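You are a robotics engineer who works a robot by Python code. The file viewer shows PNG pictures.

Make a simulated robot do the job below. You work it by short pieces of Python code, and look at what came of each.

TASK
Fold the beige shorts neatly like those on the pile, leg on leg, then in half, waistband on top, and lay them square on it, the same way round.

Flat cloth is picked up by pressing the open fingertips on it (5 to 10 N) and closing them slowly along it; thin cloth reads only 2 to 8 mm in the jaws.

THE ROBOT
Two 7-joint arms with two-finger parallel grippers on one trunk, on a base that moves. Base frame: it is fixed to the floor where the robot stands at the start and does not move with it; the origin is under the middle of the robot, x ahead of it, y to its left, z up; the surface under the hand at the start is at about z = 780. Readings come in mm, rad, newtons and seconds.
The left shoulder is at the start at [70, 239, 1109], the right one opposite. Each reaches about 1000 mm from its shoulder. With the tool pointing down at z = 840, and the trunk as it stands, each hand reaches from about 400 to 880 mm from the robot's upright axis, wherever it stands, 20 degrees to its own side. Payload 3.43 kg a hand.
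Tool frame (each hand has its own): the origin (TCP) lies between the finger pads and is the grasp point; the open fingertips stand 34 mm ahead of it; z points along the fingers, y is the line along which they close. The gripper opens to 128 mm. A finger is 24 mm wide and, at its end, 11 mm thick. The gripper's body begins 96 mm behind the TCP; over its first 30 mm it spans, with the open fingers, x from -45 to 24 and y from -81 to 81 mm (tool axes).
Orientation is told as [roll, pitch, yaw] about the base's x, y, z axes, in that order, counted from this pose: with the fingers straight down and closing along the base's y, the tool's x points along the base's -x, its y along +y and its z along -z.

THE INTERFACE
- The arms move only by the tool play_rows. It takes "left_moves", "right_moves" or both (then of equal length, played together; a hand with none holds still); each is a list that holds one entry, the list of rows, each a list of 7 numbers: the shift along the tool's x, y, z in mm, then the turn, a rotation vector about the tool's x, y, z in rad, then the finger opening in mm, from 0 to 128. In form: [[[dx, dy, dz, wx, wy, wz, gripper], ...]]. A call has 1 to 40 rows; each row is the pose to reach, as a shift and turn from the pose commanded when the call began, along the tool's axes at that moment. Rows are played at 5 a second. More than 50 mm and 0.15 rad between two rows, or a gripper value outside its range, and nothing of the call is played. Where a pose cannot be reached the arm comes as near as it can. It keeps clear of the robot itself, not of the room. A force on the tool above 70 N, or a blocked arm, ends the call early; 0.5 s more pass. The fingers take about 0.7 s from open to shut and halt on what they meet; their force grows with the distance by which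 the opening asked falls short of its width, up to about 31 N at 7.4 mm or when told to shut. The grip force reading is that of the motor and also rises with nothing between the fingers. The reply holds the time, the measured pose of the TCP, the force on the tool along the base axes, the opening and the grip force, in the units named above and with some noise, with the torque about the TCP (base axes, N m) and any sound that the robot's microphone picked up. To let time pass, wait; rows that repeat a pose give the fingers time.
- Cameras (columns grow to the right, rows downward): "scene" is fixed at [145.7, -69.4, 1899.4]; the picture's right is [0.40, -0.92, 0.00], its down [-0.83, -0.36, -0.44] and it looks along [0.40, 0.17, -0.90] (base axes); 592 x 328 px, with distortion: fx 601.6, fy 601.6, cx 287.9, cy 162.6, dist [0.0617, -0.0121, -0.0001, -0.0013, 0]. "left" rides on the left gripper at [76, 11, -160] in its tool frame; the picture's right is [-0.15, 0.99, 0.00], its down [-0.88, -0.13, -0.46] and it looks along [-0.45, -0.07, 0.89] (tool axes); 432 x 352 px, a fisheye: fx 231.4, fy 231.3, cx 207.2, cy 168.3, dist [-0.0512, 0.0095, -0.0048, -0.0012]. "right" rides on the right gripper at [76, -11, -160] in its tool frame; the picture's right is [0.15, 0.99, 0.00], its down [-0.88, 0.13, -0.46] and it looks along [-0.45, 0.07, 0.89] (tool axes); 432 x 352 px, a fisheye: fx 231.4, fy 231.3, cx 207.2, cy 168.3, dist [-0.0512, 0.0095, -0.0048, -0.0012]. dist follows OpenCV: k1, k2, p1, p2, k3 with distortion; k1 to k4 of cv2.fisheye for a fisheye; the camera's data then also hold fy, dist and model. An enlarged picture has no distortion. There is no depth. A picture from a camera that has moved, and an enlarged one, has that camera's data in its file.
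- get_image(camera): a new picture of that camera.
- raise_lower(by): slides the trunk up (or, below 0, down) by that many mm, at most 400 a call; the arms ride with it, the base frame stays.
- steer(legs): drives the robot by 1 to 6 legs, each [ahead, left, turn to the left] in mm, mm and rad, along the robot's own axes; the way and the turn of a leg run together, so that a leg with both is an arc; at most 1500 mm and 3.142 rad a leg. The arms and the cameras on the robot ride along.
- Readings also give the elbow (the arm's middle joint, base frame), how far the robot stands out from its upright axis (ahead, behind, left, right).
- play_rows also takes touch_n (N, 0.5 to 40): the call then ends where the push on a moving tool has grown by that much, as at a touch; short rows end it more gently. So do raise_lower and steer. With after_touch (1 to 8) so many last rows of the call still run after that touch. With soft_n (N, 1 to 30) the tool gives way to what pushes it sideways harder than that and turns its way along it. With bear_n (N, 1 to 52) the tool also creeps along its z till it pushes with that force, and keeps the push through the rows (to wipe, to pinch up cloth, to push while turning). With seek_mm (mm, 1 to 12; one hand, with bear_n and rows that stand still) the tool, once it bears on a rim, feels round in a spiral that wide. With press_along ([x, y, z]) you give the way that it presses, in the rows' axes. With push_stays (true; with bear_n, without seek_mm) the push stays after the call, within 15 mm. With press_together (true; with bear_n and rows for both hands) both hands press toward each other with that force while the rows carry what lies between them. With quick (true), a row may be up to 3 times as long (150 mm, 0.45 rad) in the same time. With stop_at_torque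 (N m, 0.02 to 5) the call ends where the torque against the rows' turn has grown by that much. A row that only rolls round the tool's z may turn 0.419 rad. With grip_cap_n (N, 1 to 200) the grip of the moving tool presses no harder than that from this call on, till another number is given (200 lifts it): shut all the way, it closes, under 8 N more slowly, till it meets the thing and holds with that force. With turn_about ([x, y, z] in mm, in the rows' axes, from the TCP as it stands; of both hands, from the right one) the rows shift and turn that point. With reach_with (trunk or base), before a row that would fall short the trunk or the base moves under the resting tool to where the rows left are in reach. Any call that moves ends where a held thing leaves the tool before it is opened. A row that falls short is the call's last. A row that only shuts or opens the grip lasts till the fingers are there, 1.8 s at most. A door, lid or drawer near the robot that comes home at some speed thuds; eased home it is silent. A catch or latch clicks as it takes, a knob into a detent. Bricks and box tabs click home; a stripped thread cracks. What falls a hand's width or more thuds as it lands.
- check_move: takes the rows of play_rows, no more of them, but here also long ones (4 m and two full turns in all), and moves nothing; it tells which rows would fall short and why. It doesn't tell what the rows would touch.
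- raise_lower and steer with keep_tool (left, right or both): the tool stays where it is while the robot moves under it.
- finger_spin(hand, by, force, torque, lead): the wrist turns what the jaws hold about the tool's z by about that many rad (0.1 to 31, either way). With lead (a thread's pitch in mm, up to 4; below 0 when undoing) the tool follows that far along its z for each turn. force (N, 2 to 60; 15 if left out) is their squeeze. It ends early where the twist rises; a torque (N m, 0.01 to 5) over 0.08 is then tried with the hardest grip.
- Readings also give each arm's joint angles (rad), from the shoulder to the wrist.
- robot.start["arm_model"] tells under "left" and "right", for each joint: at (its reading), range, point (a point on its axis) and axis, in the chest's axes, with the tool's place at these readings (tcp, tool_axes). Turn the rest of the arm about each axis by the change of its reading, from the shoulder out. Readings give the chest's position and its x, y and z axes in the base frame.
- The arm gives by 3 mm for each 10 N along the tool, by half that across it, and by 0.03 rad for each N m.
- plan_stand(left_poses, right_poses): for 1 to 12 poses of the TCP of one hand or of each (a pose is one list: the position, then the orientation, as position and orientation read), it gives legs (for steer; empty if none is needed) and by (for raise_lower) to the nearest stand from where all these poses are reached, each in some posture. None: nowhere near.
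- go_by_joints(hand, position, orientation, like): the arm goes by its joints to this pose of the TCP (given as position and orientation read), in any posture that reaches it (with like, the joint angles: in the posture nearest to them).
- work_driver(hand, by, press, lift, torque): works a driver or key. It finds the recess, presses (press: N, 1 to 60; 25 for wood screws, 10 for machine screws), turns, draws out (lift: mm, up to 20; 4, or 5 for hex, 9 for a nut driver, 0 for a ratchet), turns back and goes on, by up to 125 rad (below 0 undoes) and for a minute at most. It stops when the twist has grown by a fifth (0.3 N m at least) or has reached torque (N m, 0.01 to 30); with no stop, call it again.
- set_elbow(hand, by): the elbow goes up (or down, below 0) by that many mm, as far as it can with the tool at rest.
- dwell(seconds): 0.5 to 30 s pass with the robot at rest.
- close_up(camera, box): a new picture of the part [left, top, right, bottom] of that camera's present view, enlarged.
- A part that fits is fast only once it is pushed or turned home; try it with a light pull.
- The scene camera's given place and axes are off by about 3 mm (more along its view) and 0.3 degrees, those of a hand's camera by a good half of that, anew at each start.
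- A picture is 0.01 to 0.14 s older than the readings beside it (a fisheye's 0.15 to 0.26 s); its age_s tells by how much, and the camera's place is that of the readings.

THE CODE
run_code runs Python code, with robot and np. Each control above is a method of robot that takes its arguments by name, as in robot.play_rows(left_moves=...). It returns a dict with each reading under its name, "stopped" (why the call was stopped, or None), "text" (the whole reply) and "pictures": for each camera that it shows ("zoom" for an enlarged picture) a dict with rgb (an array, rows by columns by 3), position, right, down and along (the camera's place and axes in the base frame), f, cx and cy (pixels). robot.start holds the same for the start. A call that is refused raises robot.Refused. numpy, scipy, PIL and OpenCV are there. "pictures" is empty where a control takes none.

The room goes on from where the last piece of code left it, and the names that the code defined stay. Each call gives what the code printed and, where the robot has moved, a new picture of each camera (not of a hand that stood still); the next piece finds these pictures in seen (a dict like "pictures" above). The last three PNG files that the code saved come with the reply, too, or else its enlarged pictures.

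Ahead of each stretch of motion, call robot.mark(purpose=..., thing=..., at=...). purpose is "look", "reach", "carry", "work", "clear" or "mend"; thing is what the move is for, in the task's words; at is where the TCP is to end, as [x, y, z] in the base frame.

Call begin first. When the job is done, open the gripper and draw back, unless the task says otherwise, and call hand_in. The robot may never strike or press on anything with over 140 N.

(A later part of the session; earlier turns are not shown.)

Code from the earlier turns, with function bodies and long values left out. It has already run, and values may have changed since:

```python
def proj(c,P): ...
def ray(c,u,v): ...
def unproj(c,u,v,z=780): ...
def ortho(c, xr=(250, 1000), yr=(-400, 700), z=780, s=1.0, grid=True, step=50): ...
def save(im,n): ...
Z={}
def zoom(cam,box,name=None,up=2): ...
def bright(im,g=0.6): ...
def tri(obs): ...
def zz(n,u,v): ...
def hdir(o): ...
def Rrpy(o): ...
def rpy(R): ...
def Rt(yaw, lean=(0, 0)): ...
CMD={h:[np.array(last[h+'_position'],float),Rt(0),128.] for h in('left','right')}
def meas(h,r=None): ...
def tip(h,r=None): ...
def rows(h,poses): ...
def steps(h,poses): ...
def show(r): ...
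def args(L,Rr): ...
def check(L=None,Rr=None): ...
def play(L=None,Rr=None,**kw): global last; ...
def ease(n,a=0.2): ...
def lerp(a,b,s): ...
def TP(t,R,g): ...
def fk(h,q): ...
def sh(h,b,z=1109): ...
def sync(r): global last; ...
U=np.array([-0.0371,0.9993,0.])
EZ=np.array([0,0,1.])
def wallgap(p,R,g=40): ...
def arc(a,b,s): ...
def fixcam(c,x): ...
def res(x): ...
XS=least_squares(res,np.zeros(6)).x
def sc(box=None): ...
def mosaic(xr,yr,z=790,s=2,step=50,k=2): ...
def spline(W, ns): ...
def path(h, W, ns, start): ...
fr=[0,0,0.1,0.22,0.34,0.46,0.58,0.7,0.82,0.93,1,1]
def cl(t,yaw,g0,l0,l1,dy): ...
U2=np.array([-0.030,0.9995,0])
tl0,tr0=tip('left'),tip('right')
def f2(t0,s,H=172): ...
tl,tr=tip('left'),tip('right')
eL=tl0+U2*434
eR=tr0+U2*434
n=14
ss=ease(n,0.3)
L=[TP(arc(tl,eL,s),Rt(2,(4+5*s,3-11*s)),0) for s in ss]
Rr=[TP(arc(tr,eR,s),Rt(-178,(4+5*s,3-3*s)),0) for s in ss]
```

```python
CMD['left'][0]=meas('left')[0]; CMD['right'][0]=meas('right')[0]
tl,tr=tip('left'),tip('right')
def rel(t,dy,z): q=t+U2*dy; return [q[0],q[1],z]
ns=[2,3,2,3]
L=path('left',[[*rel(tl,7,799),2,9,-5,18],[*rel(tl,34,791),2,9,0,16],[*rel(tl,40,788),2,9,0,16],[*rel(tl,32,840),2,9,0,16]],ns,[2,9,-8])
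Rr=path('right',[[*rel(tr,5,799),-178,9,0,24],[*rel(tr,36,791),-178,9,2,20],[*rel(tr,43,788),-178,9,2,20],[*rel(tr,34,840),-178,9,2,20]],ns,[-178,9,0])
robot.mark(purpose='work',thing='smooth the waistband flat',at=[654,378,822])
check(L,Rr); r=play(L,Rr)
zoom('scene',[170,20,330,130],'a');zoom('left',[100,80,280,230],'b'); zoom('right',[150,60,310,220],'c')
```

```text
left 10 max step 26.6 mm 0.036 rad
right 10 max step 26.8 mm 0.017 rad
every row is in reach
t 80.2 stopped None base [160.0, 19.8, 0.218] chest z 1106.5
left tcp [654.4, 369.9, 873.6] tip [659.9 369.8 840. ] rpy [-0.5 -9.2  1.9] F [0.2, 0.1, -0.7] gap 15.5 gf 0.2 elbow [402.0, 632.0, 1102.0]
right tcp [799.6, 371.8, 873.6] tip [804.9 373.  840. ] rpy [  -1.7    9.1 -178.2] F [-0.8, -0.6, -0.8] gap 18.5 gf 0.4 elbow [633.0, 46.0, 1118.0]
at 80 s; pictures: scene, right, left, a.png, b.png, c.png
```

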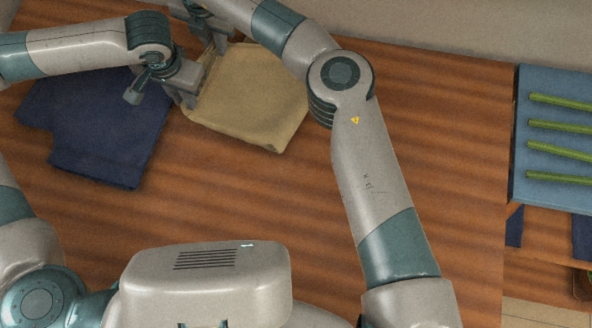

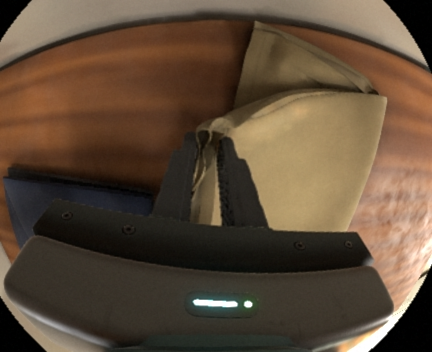

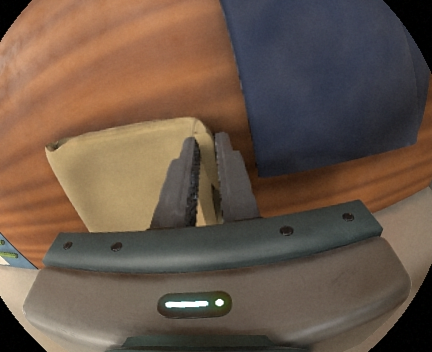

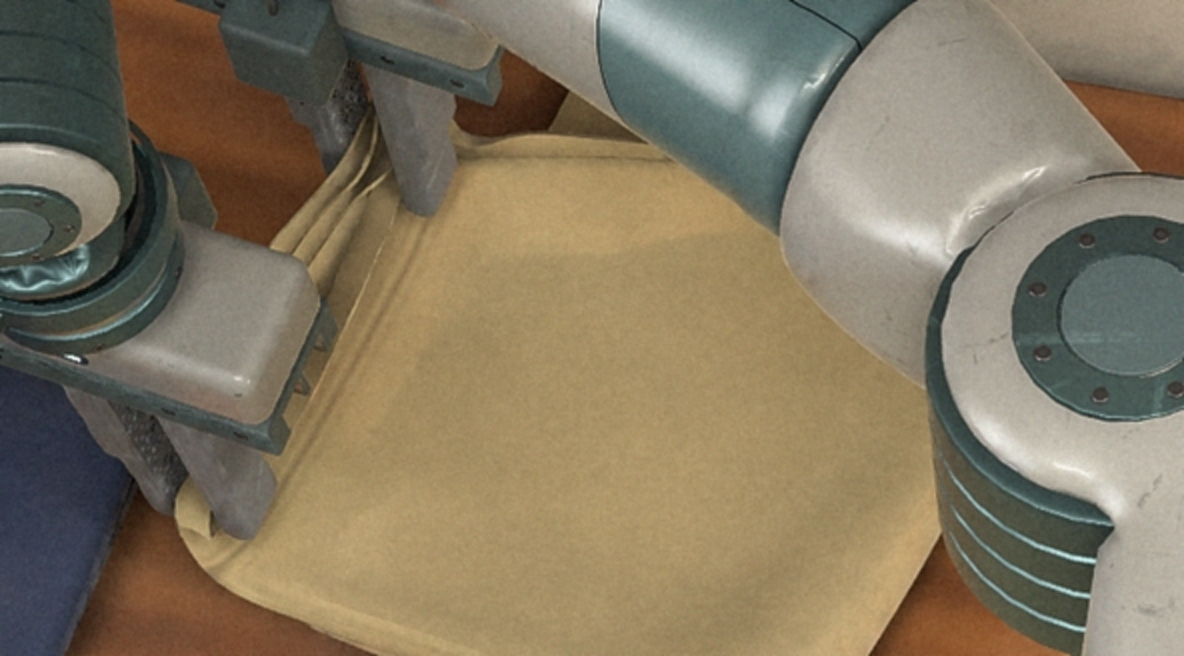

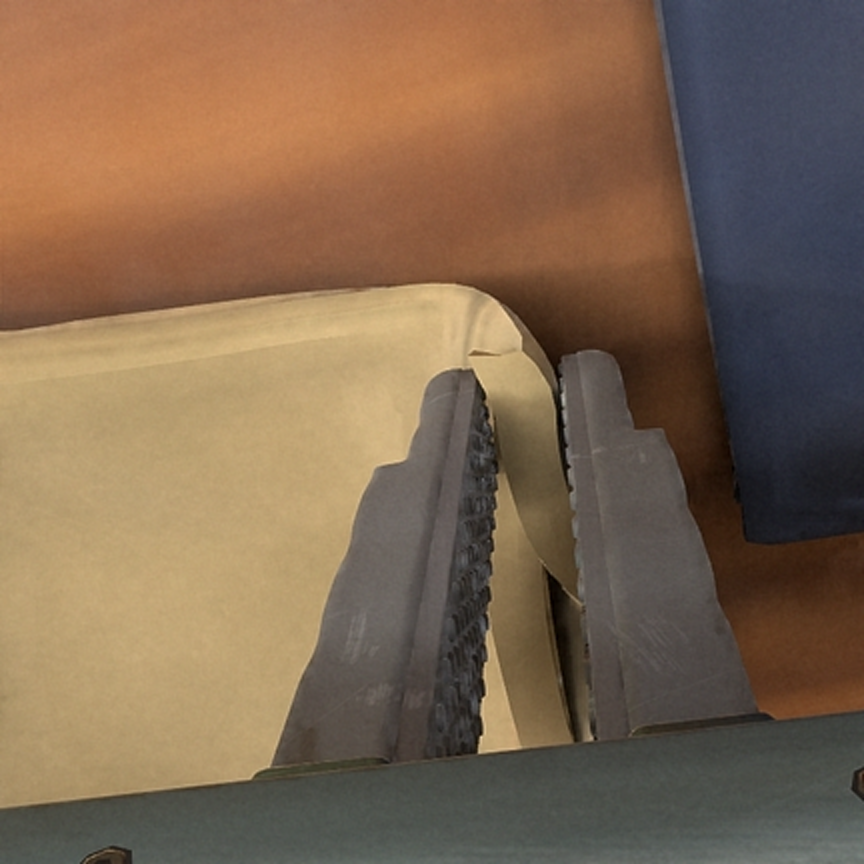

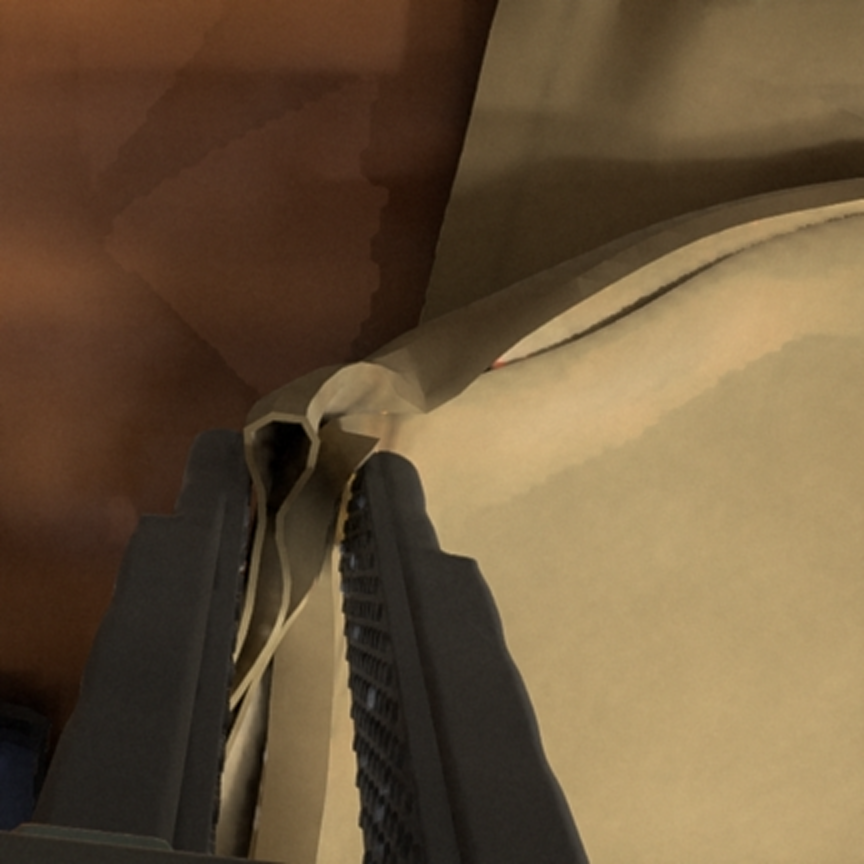

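```python
Z['a']=fixcam(Z['a'],XS)
print('left curl corner',tri([zz('a',210,536),zz('b',470,355)]))
print('right curl top',tri([zz('a',372,120),zz('c',285,415)]))
save(mosaic((600,1000),(80,480),s=2.5),'a.png')
save(np.hstack([ortho(seen['left'],(600,1000),(80,480),795,1.6),ortho(seen['right'],(600,1000),(80,480),795,1.6)]),'b.png')
```

```text
left curl corner (array([639.1, 362.1, 852.1]), [0.2, 0.2])
right curl top (array([819.1, 383. , 851. ]), [6.1, 6.1])
at 80 s; pictures: a.png, b.png
```

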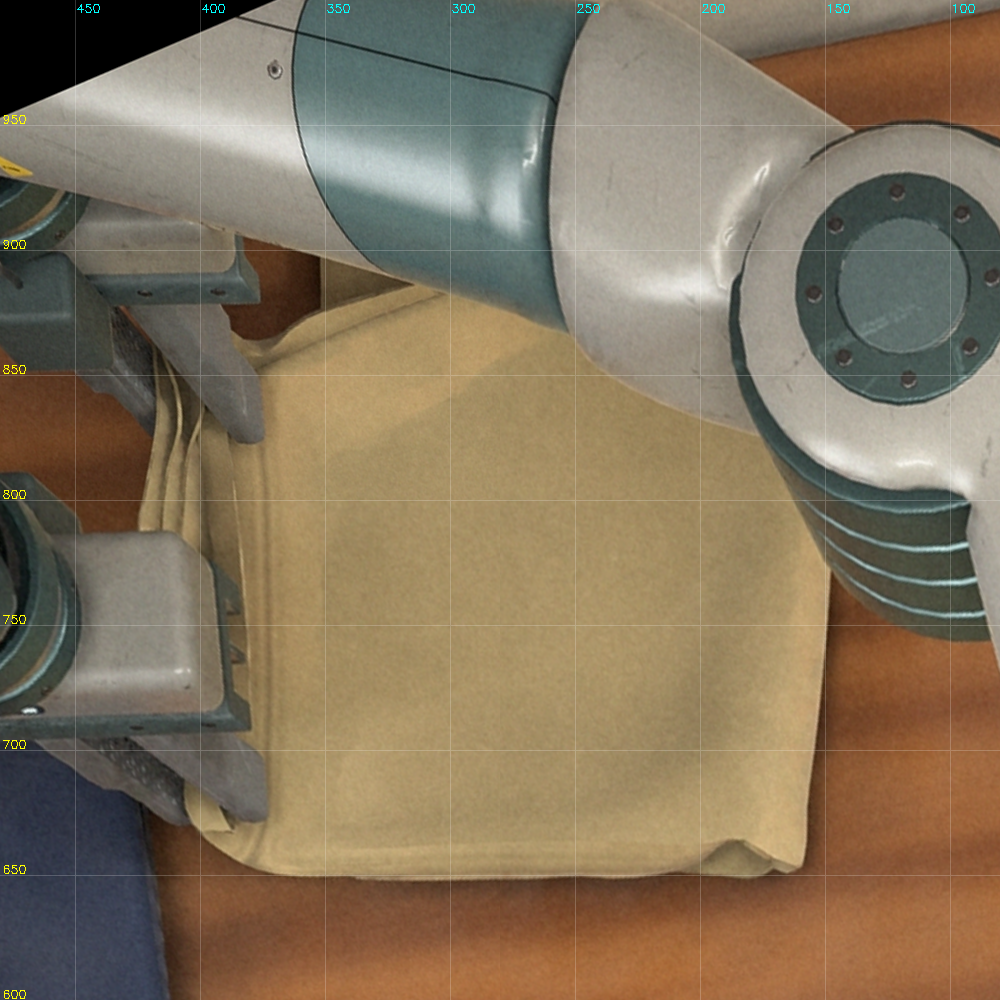

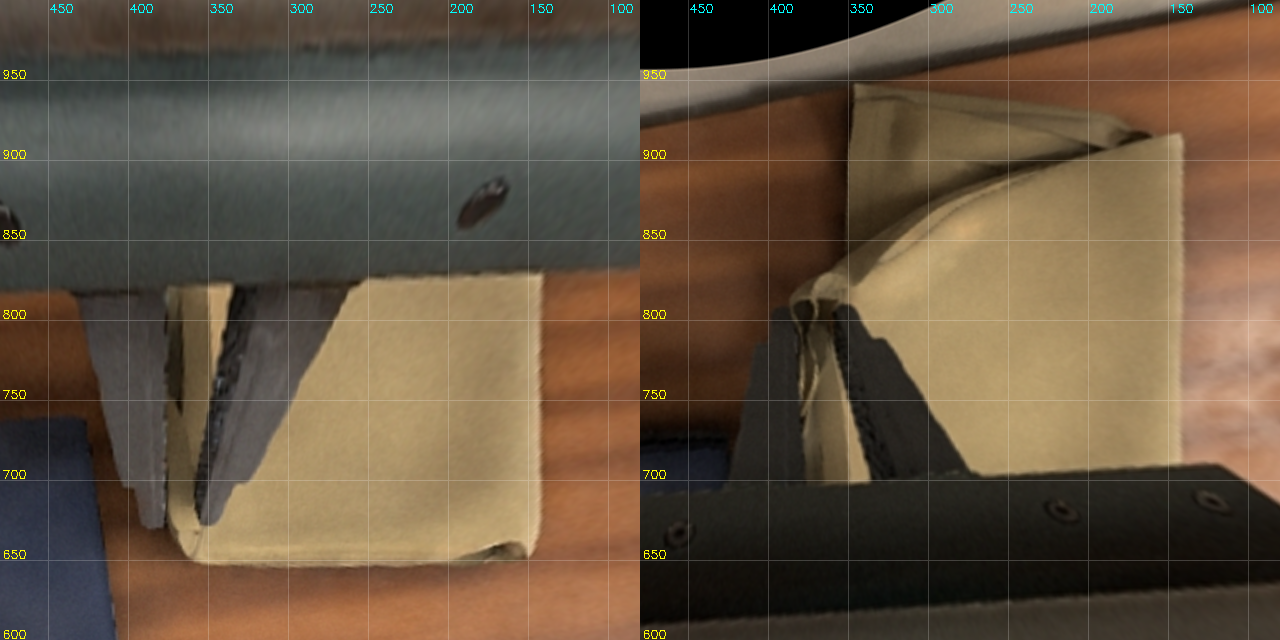

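```python
robot.mark(purpose='mend',thing='waistband still caught in the jaws',at=[655,356,875])
ns=[3,3,3,3]
L=path('left',[[660,347,824,2,9,0,16],[661,339,801,2,9,0,16],[660,357,801,2,9,0,54],[660,357,845,2,9,0,54]],ns,[2,9,0])
Rr=path('right',[[805,350,824,-178,9,2,20],[805,342,801,-178,9,2,20],[804,362,801,-178,9,2,60],[804,362,845,-178,9,2,60]],ns,[-178,9,2])
r=play(L,Rr)
zoom('scene',[170,20,330,130],'a');zoom('left',[100,80,280,230],'b'); zoom('right',[150,60,310,220],'c')
```

```text
t 83.4 stopped None base [160.0, 19.8, 0.218] chest z 1108.1
left tcp [655.2, 355.7, 878.5] tip [660.5 355.5 844.9] rpy [-0.6 -9.   1.9] F [0.0, 0.7, -0.4] gap 54.4 gf 0.1 elbow [412.0, 625.0, 1104.0]
right tcp [799.1, 360.0, 878.1] tip [804.4 361.2 844.5] rpy [  -1.7    9.  -178.1] F [-0.6, -0.4, 0.0] gap 60.3 gf 0.1 elbow [643.0, 31.1, 1123.0]
at 84 s; pictures: scene, right, left, a.png, b.png, c.png
```

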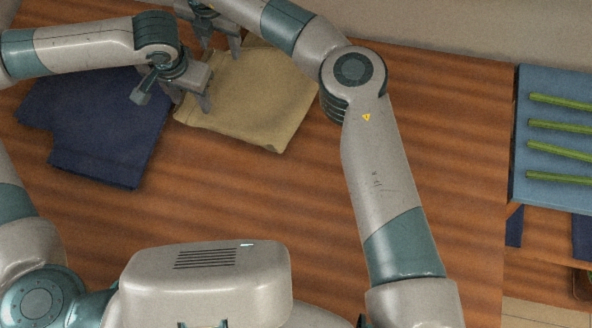

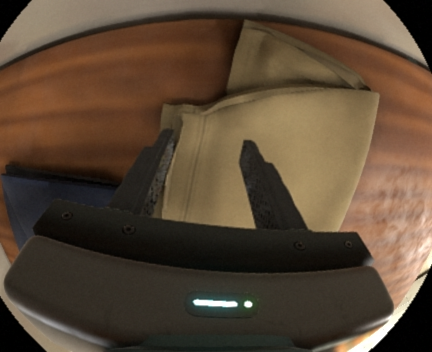

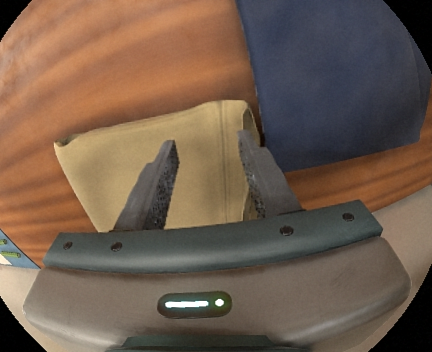

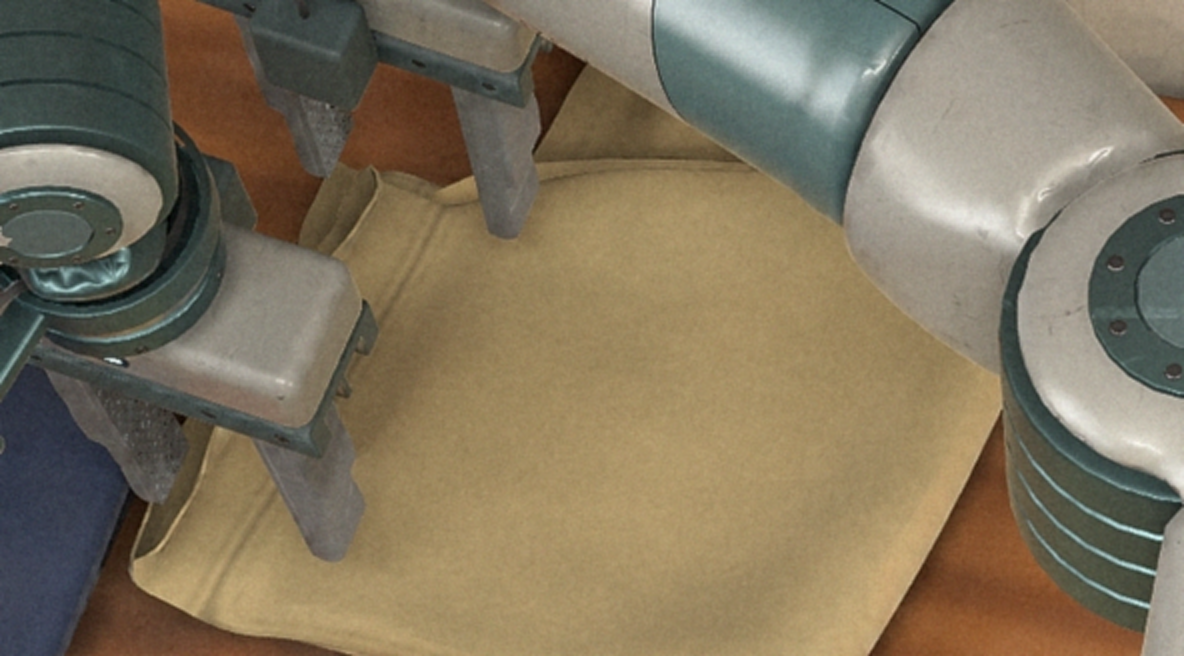

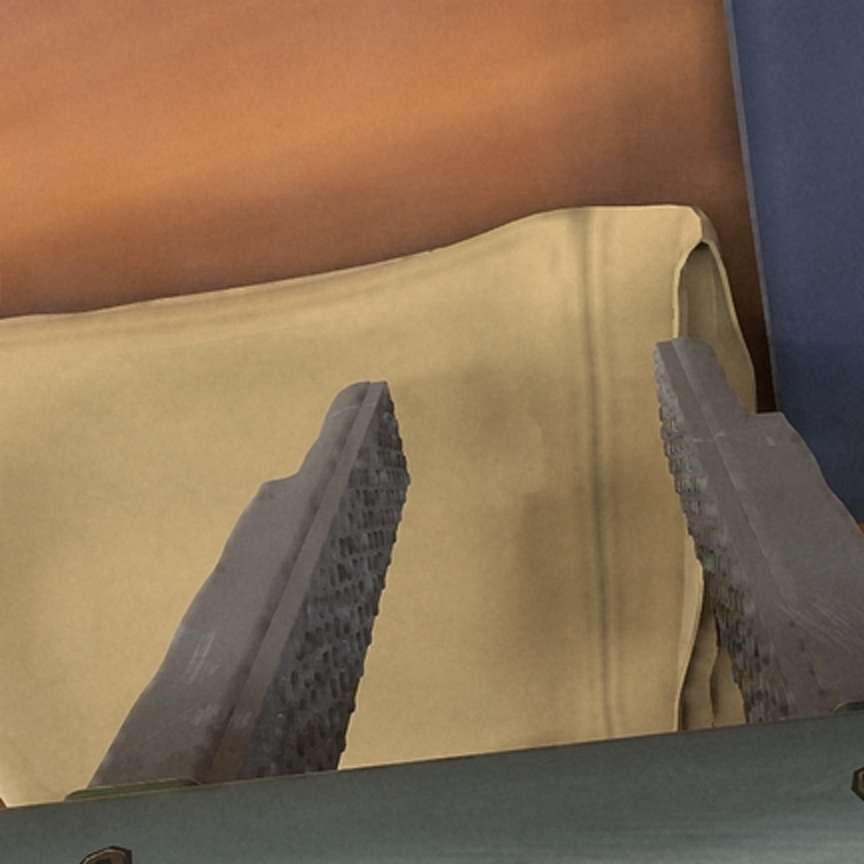

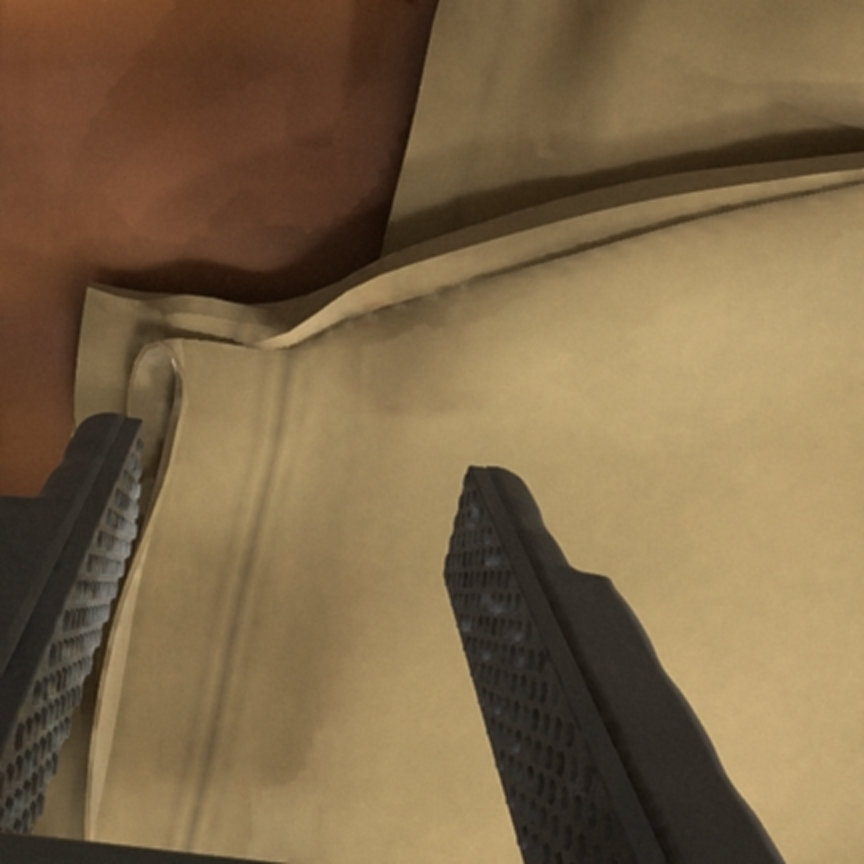

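```python
save(mosaic((600,1000),(80,480),s=2.5),'a.png')
lc=zoom('left',[40,70,300,240]); rc=zoom('right',[140,0,400,230])
save(np.hstack([ortho(lc,(600,1000),(100,450),793,2,step=20),ortho(rc,(600,1000),(100,450),793,2,step=20)]),'b.png')
zoom('left',[40,110,120,190],'c')
```

```text
at 84 s; pictures: a.png, b.png, c.png
```

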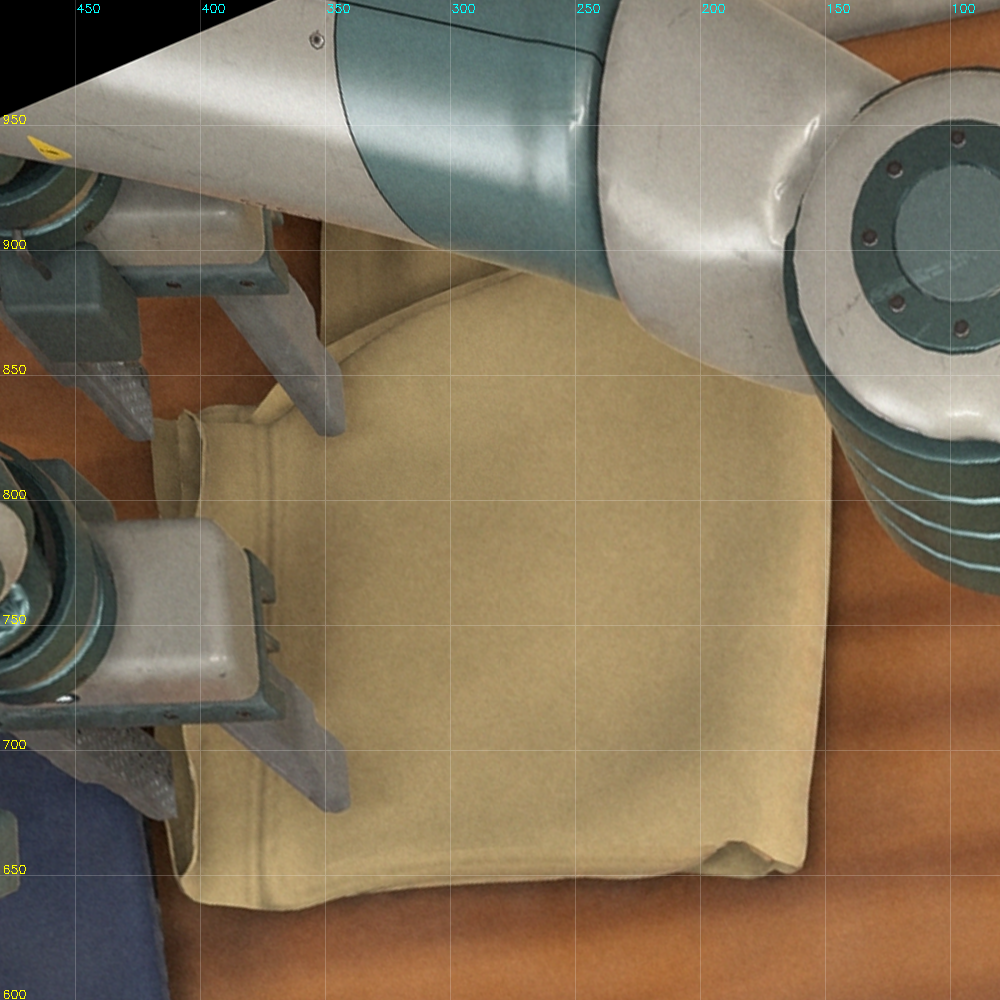

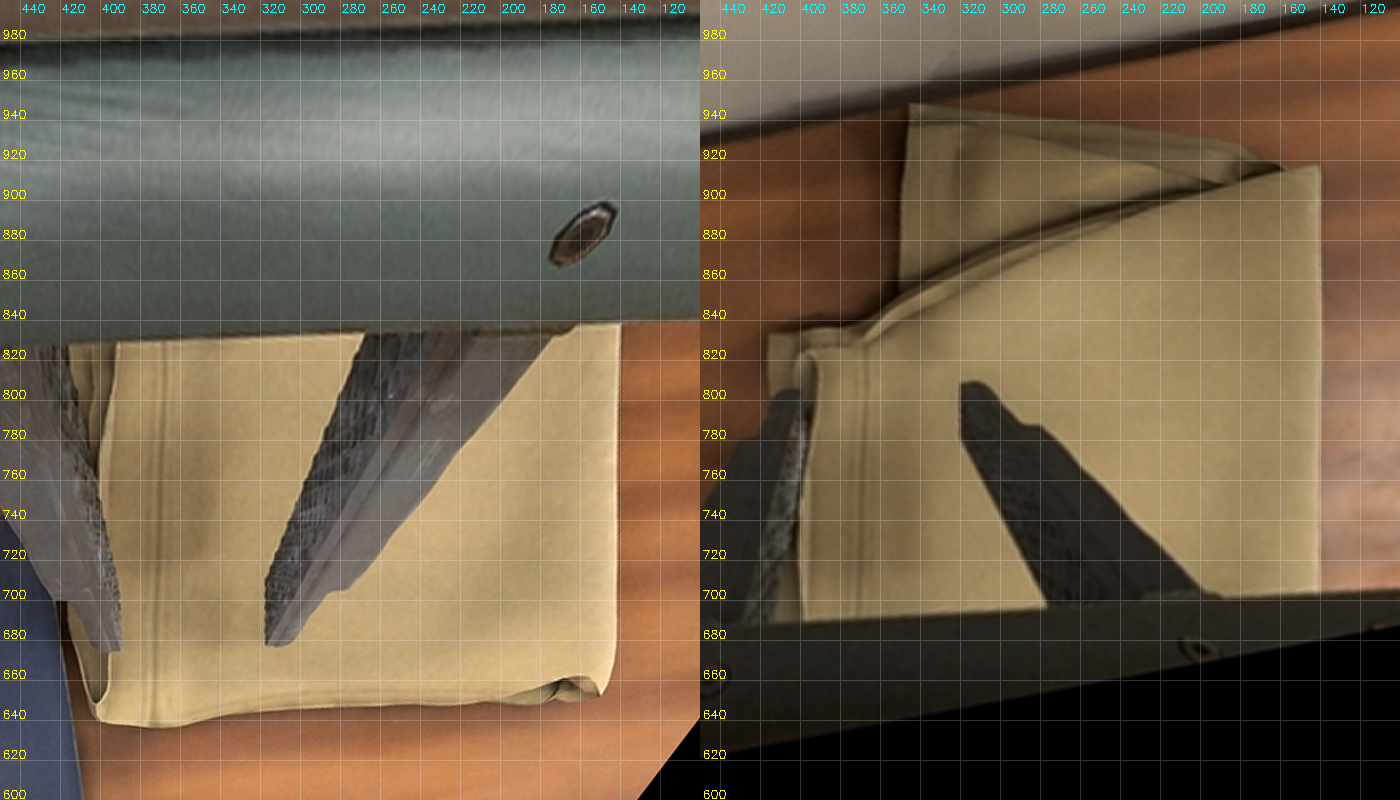

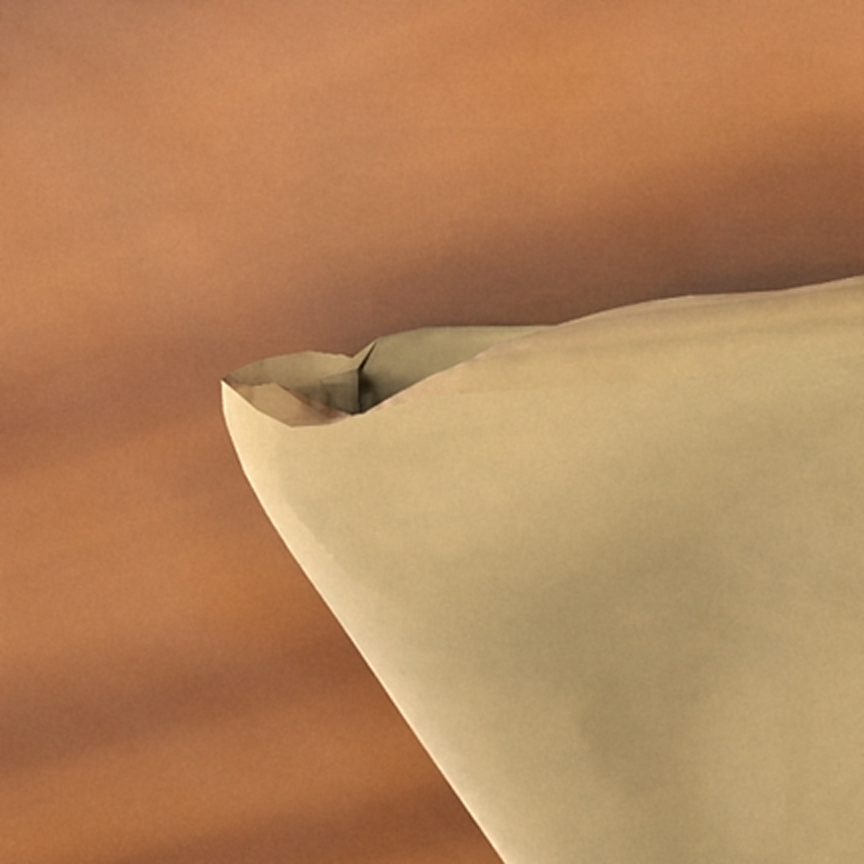

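```python
robot.mark(purpose='reach',thing='fold of the folded beige shorts',at=[878,160,822])
r=robot.set_elbow(hand='left',by=170); last=r; show(r); print(r['left_joint angles'])
for h in('left','right'): CMD[h][0]=meas(h)[0]
ns=[6,6,7]
L=path('left',[[668,378,848,2,9,1,54],[820,360,850,2,5,7,55],[878,166,836,1.5,0,14,55]],ns,[2,9,0])
Rr=path('right',[[795,178,850,-178,10,10,56],[695,171,845,-178.5,14,14,55],[684,171,836,-178.5,15,14,55]],ns,[-178,9,2])
def cloud(p,R):
    pts=[[x,y,z] for x in(-45,-10,24) for y in np.linspace(-81,81,7) for z in(-96,-126,-150)]+[[x,y,z] for x in(55,100) for y in(-32,0,32) for z in(-140,-185)]+[[50*np.cos(a),50*np.sin(a),z] for a in np.arange(0,6.28,.52) for z in(-170,-200,-236,-275)]+[[x,y,z] for x in(-12,12) for y in(-45,45) for z in(34,-30)]
    return np.array(pts)@R.T+p
from scipy.spatial.distance import cdist
def handgap(L,Rr): return [round(cdist(cloud(*a[:2]),cloud(*b[:2])).min()) for a,b in zip(L,Rr)]
print(handgap(L,Rr)); print([round(wallgap(*p)) for p in L]); check(L,Rr)
```

```text
t 85.6 stopped None base [160.0, 19.8, 0.218] chest z 1106.9
left tcp [654.9, 356.1, 878.7] tip [660.2 355.9 845.1] rpy [-0.6 -9.   1.9] F [0.5, 0.7, 0.0] gap 54.4 gf 0.2 elbow [419.0, 576.0, 1279.0]
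right tcp [798.9, 360.2, 878.1] tip [804.2 361.4 844.5] rpy [  -1.7    9.  -178.1] F [-0.6, -0.2, -0.2] gap 60.3 gf 0.2 elbow [643.0, 31.1, 1123.0]
[2.149, 0.674, -2.342, 2.094, 1.644, -0.949, 1.08]
[46, 47, 44, 48, 62, 68, 65, 64, 60, 57, 86, 91, 86, 81, 78, 49, 34, 42, 47]
[247, 246, 244, 242, 240, 238, 226, 201, 168, 133, 102, 81, 69, 59, 51, 46, 44, 45, 49]
left 19 max step 41.0 mm 0.026 rad
right 19 max step 45.7 mm 0.028 rad
every row is in reach
at 86 s; pictures: scene
```

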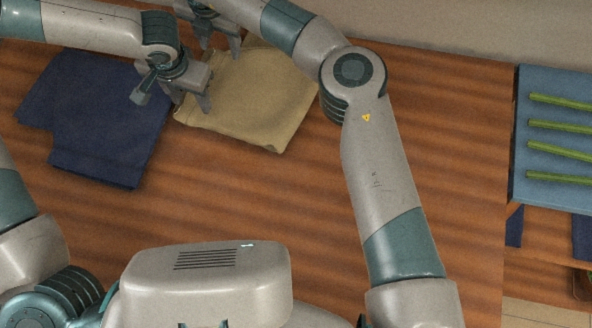

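```python
r=play(L,Rr); print(r['left_joint angles'],r['right_joint angles'])
z1=zoom('left',[110,20,330,230],'b'); z2=zoom('right',[100,20,320,230],'c')
save(np.hstack([ortho(z1,(630,950),(110,260),800,3,step=10),ortho(z2,(630,950),(110,260),800,3,step=10)]),'a.png')
```

```text
t 91.0 stopped None base [160.0, 19.8, 0.218] chest z 1107.1
left tcp [878.0, 157.5, 869.7] tip [878.  165.6 836.7] rpy [13.7 -0.4  1.6] F [0.2, 0.1, -0.2] gap 54.4 gf 0.1 elbow [599.0, 285.0, 1180.0]
right tcp [675.2, 162.7, 868.5] tip [684.  170.9 836.7] rpy [-14.   15.4 179.8] F [-1.1, -0.3, 0.0] gap 54.4 gf 0.0 elbow [710.0, -216.0, 1118.0]
[1.78, -0.11, -2.087, 0.918, 1.89, -1.443, 0.745] [1.604, 0.333, -1.653, 2.086, -1.93, 1.379, 1.99]
at 91 s; pictures: scene, right, left, b.png, c.png, a.png
```

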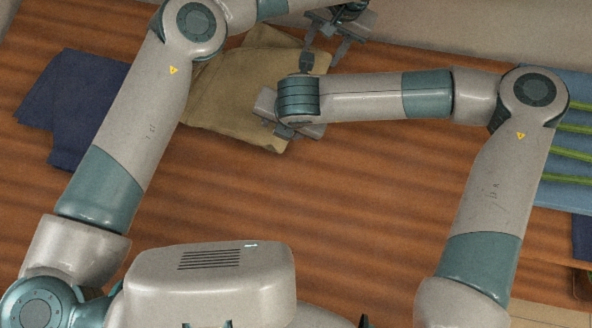

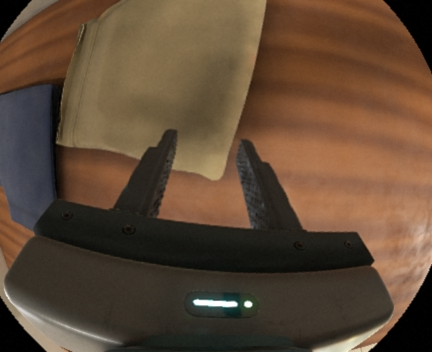

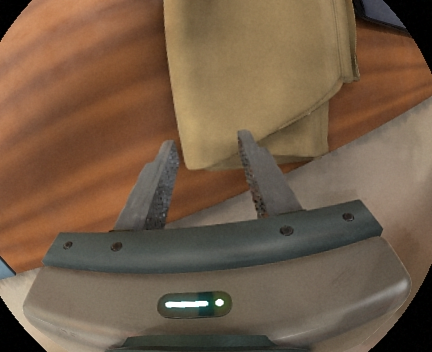

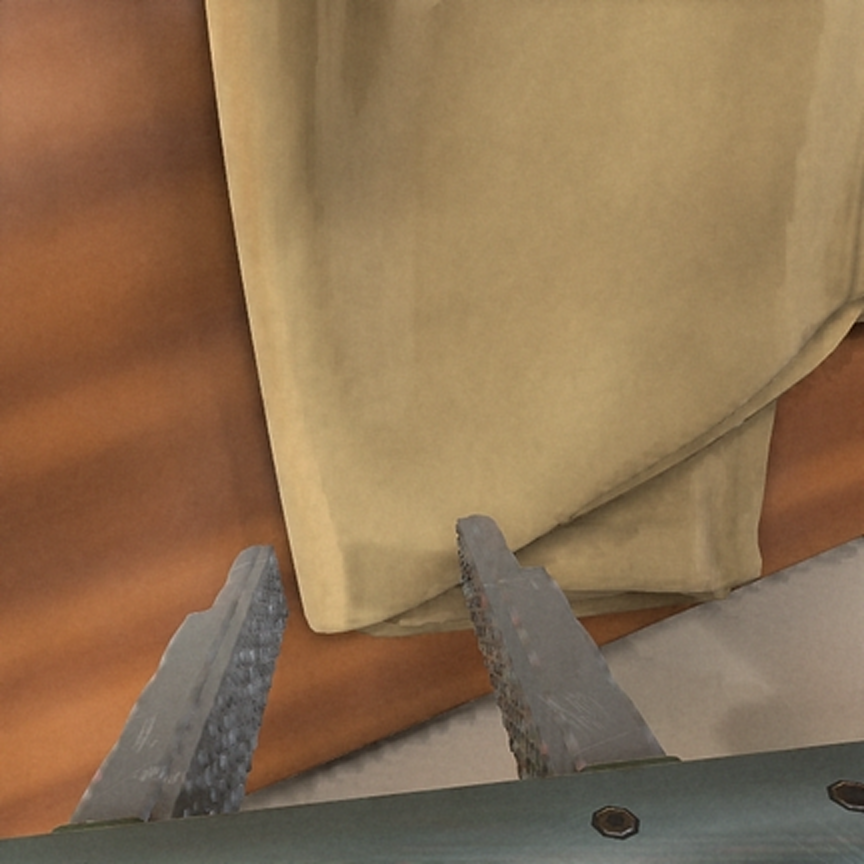

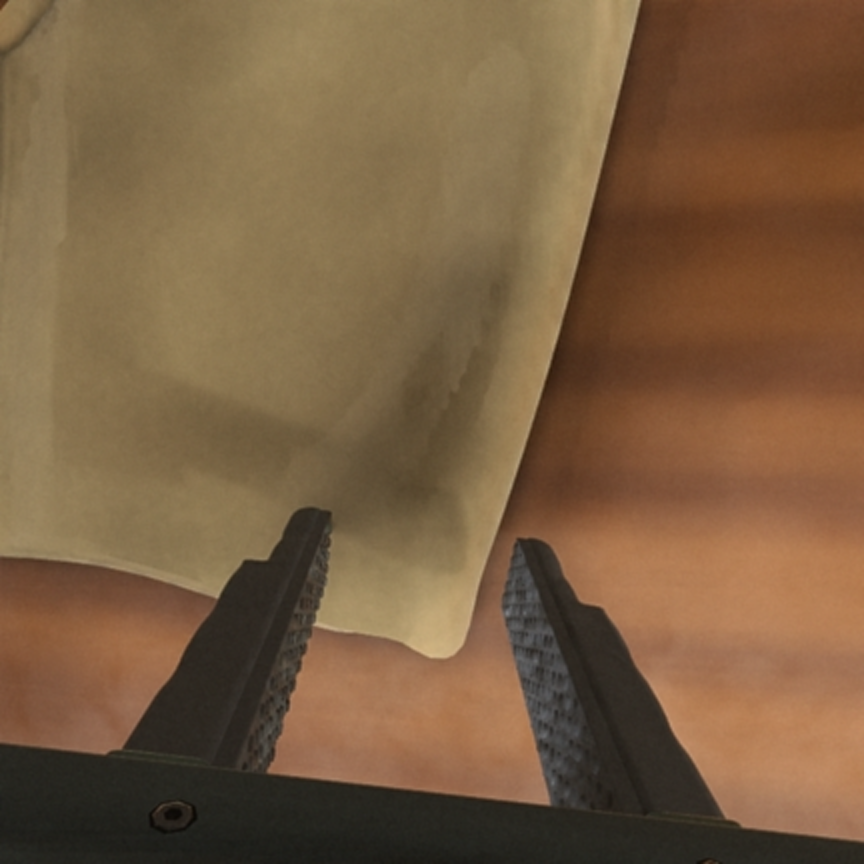

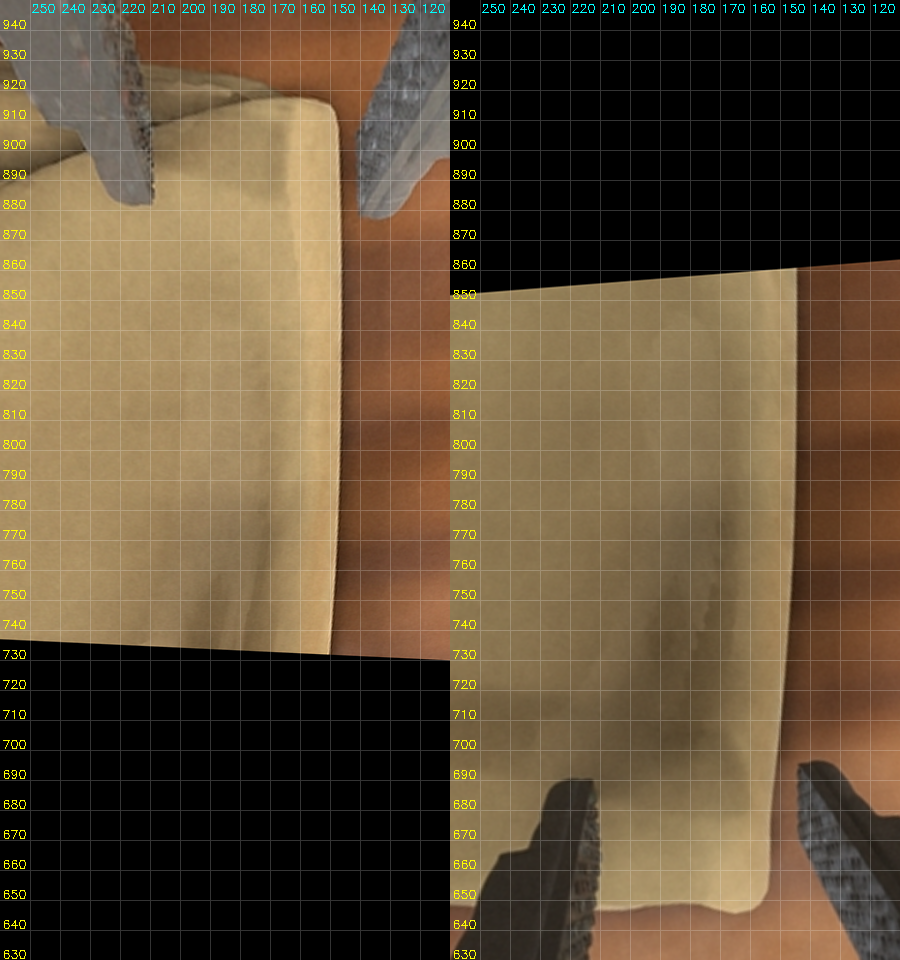

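```python
L=path('left',[[878,168.5,790.5,1.5,0,14,55]],[4],[1.5,0,14])
Rr=path('right',[[685,174.5,792,-178.5,15,14,55]],[4],[-178.5,15,14])
r=play(L,Rr); print(r['left_wrist_torque'],r['right_wrist_torque'])
z1=zoom('left',[140,80,290,210],'b'); z2=zoom('right',[130,70,280,210],'c')
```

```text
t 92.3 stopped None base [160.0, 19.8, 0.218] chest z 1108.2
left tcp [878.2, 159.8, 824.3] tip [878.2 167.9 791.3] rpy [13.7 -0.4  1.6] F [-0.8, 0.0, 0.3] gap 54.4 gf 0.2 elbow [603.0, 285.0, 1151.0]
right tcp [676.5, 165.8, 824.2] tip [685.3 174.  792.4] rpy [-14.   15.4 179.8] F [-0.8, -0.6, 1.3] gap 54.4 gf 0.7 elbow [710.0, -212.0, 1089.0]
[0.02, -0.12, -0.01] [0.11, -0.14, 0.0]
at 92 s; pictures: scene, right, left, b.png, c.png
```

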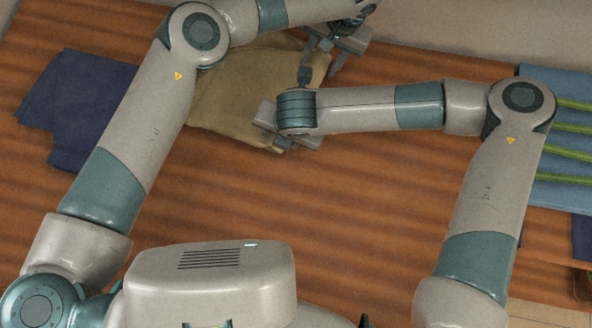

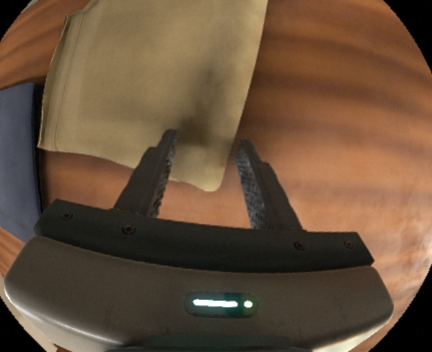

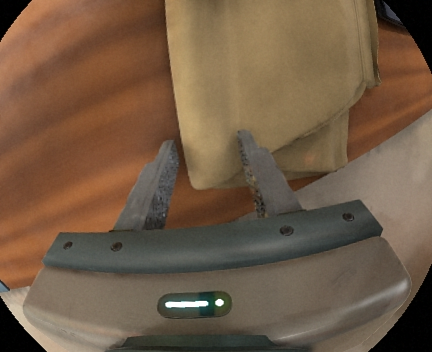

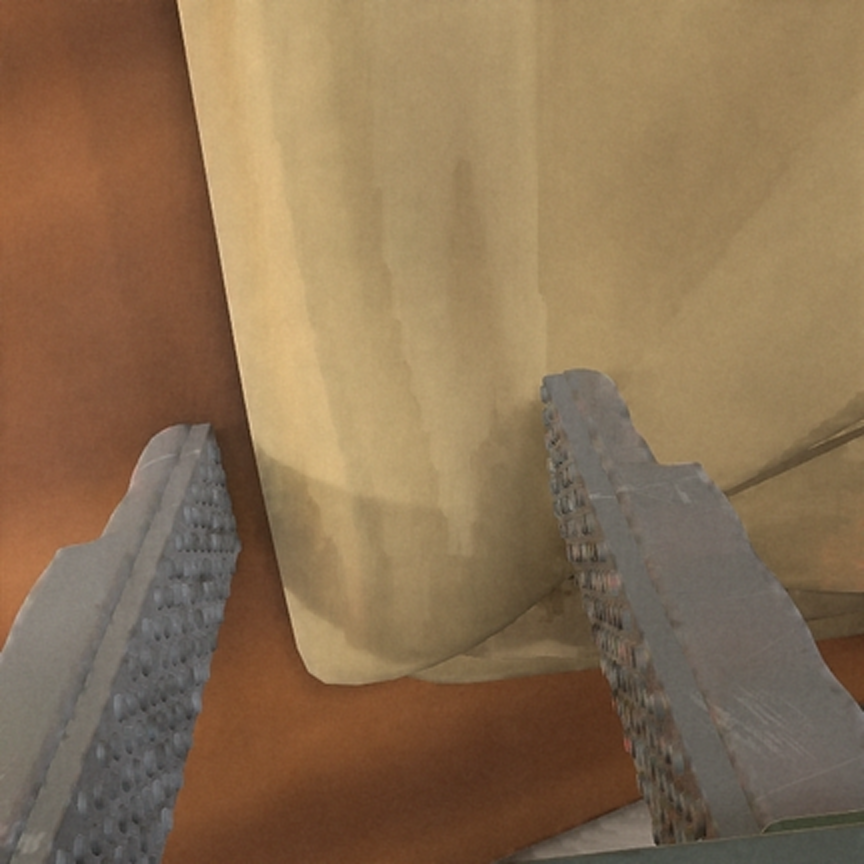

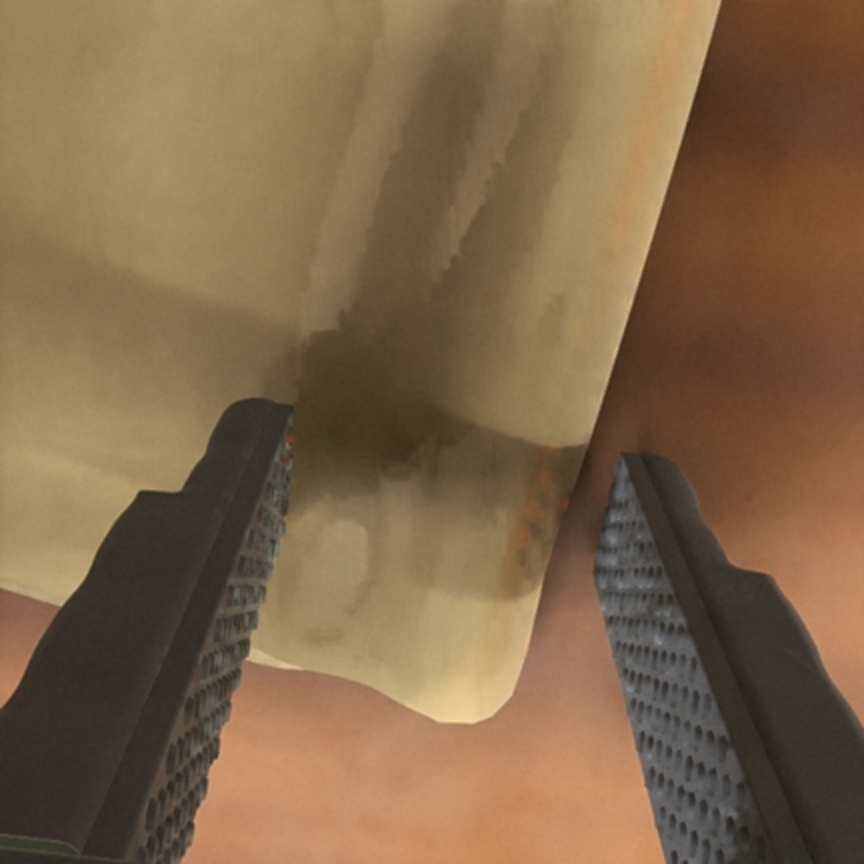

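```python
fr=[0.1,0.22,0.34,0.46,0.58,0.7,0.82,0.93,1,1,1]
def cl2(t0,t1,yaw,lx):
    return [TP(lerp(t0,t1,f),Rt(yaw,(lx,14+7*f)),55+(10-55)*f if i<len(fr)-2 else 0) for i,f in enumerate(fr)]
L=cl2([878,168.5,790.5],[878,175,787],1.5,0); Rr=cl2([685,174.5,792],[685,181,789.5],-178.5,15)
r=play(L,Rr)
z1=zoom('left',[140,80,290,210],'b'); z2=zoom('right',[130,70,280,210],'c')
save(np.hstack([ortho(robot.get_image(camera='left')['pictures']['left'],(600,1000),(100,450),793,2,step=20),ortho(robot.get_image(camera='right')['pictures']['right'],(600,1000),(100,450),793,2,step=20)]),'a.png')
```

```text
t 95.6 stopped None base [160.0, 19.8, 0.218] chest z 1107.8
left tcp [877.6, 161.1, 821.2] tip [877.5 173.5 789.5] rpy [21.3 -0.3  1.4] F [-2.1, -2.6, 5.9] gap 10.4 gf 29.5 elbow [604.0, 256.0, 1138.0]
right tcp [676.7, 167.5, 821.9] tip [685.5 179.7 791.4] rpy [-21.5  15.4 178.3] F [-0.7, -2.1, 3.7] gap 11.5 gf 30.7 elbow [707.0, -240.0, 1068.9]
at 96 s; pictures: scene, right, left, b.png, c.png, a.png
```

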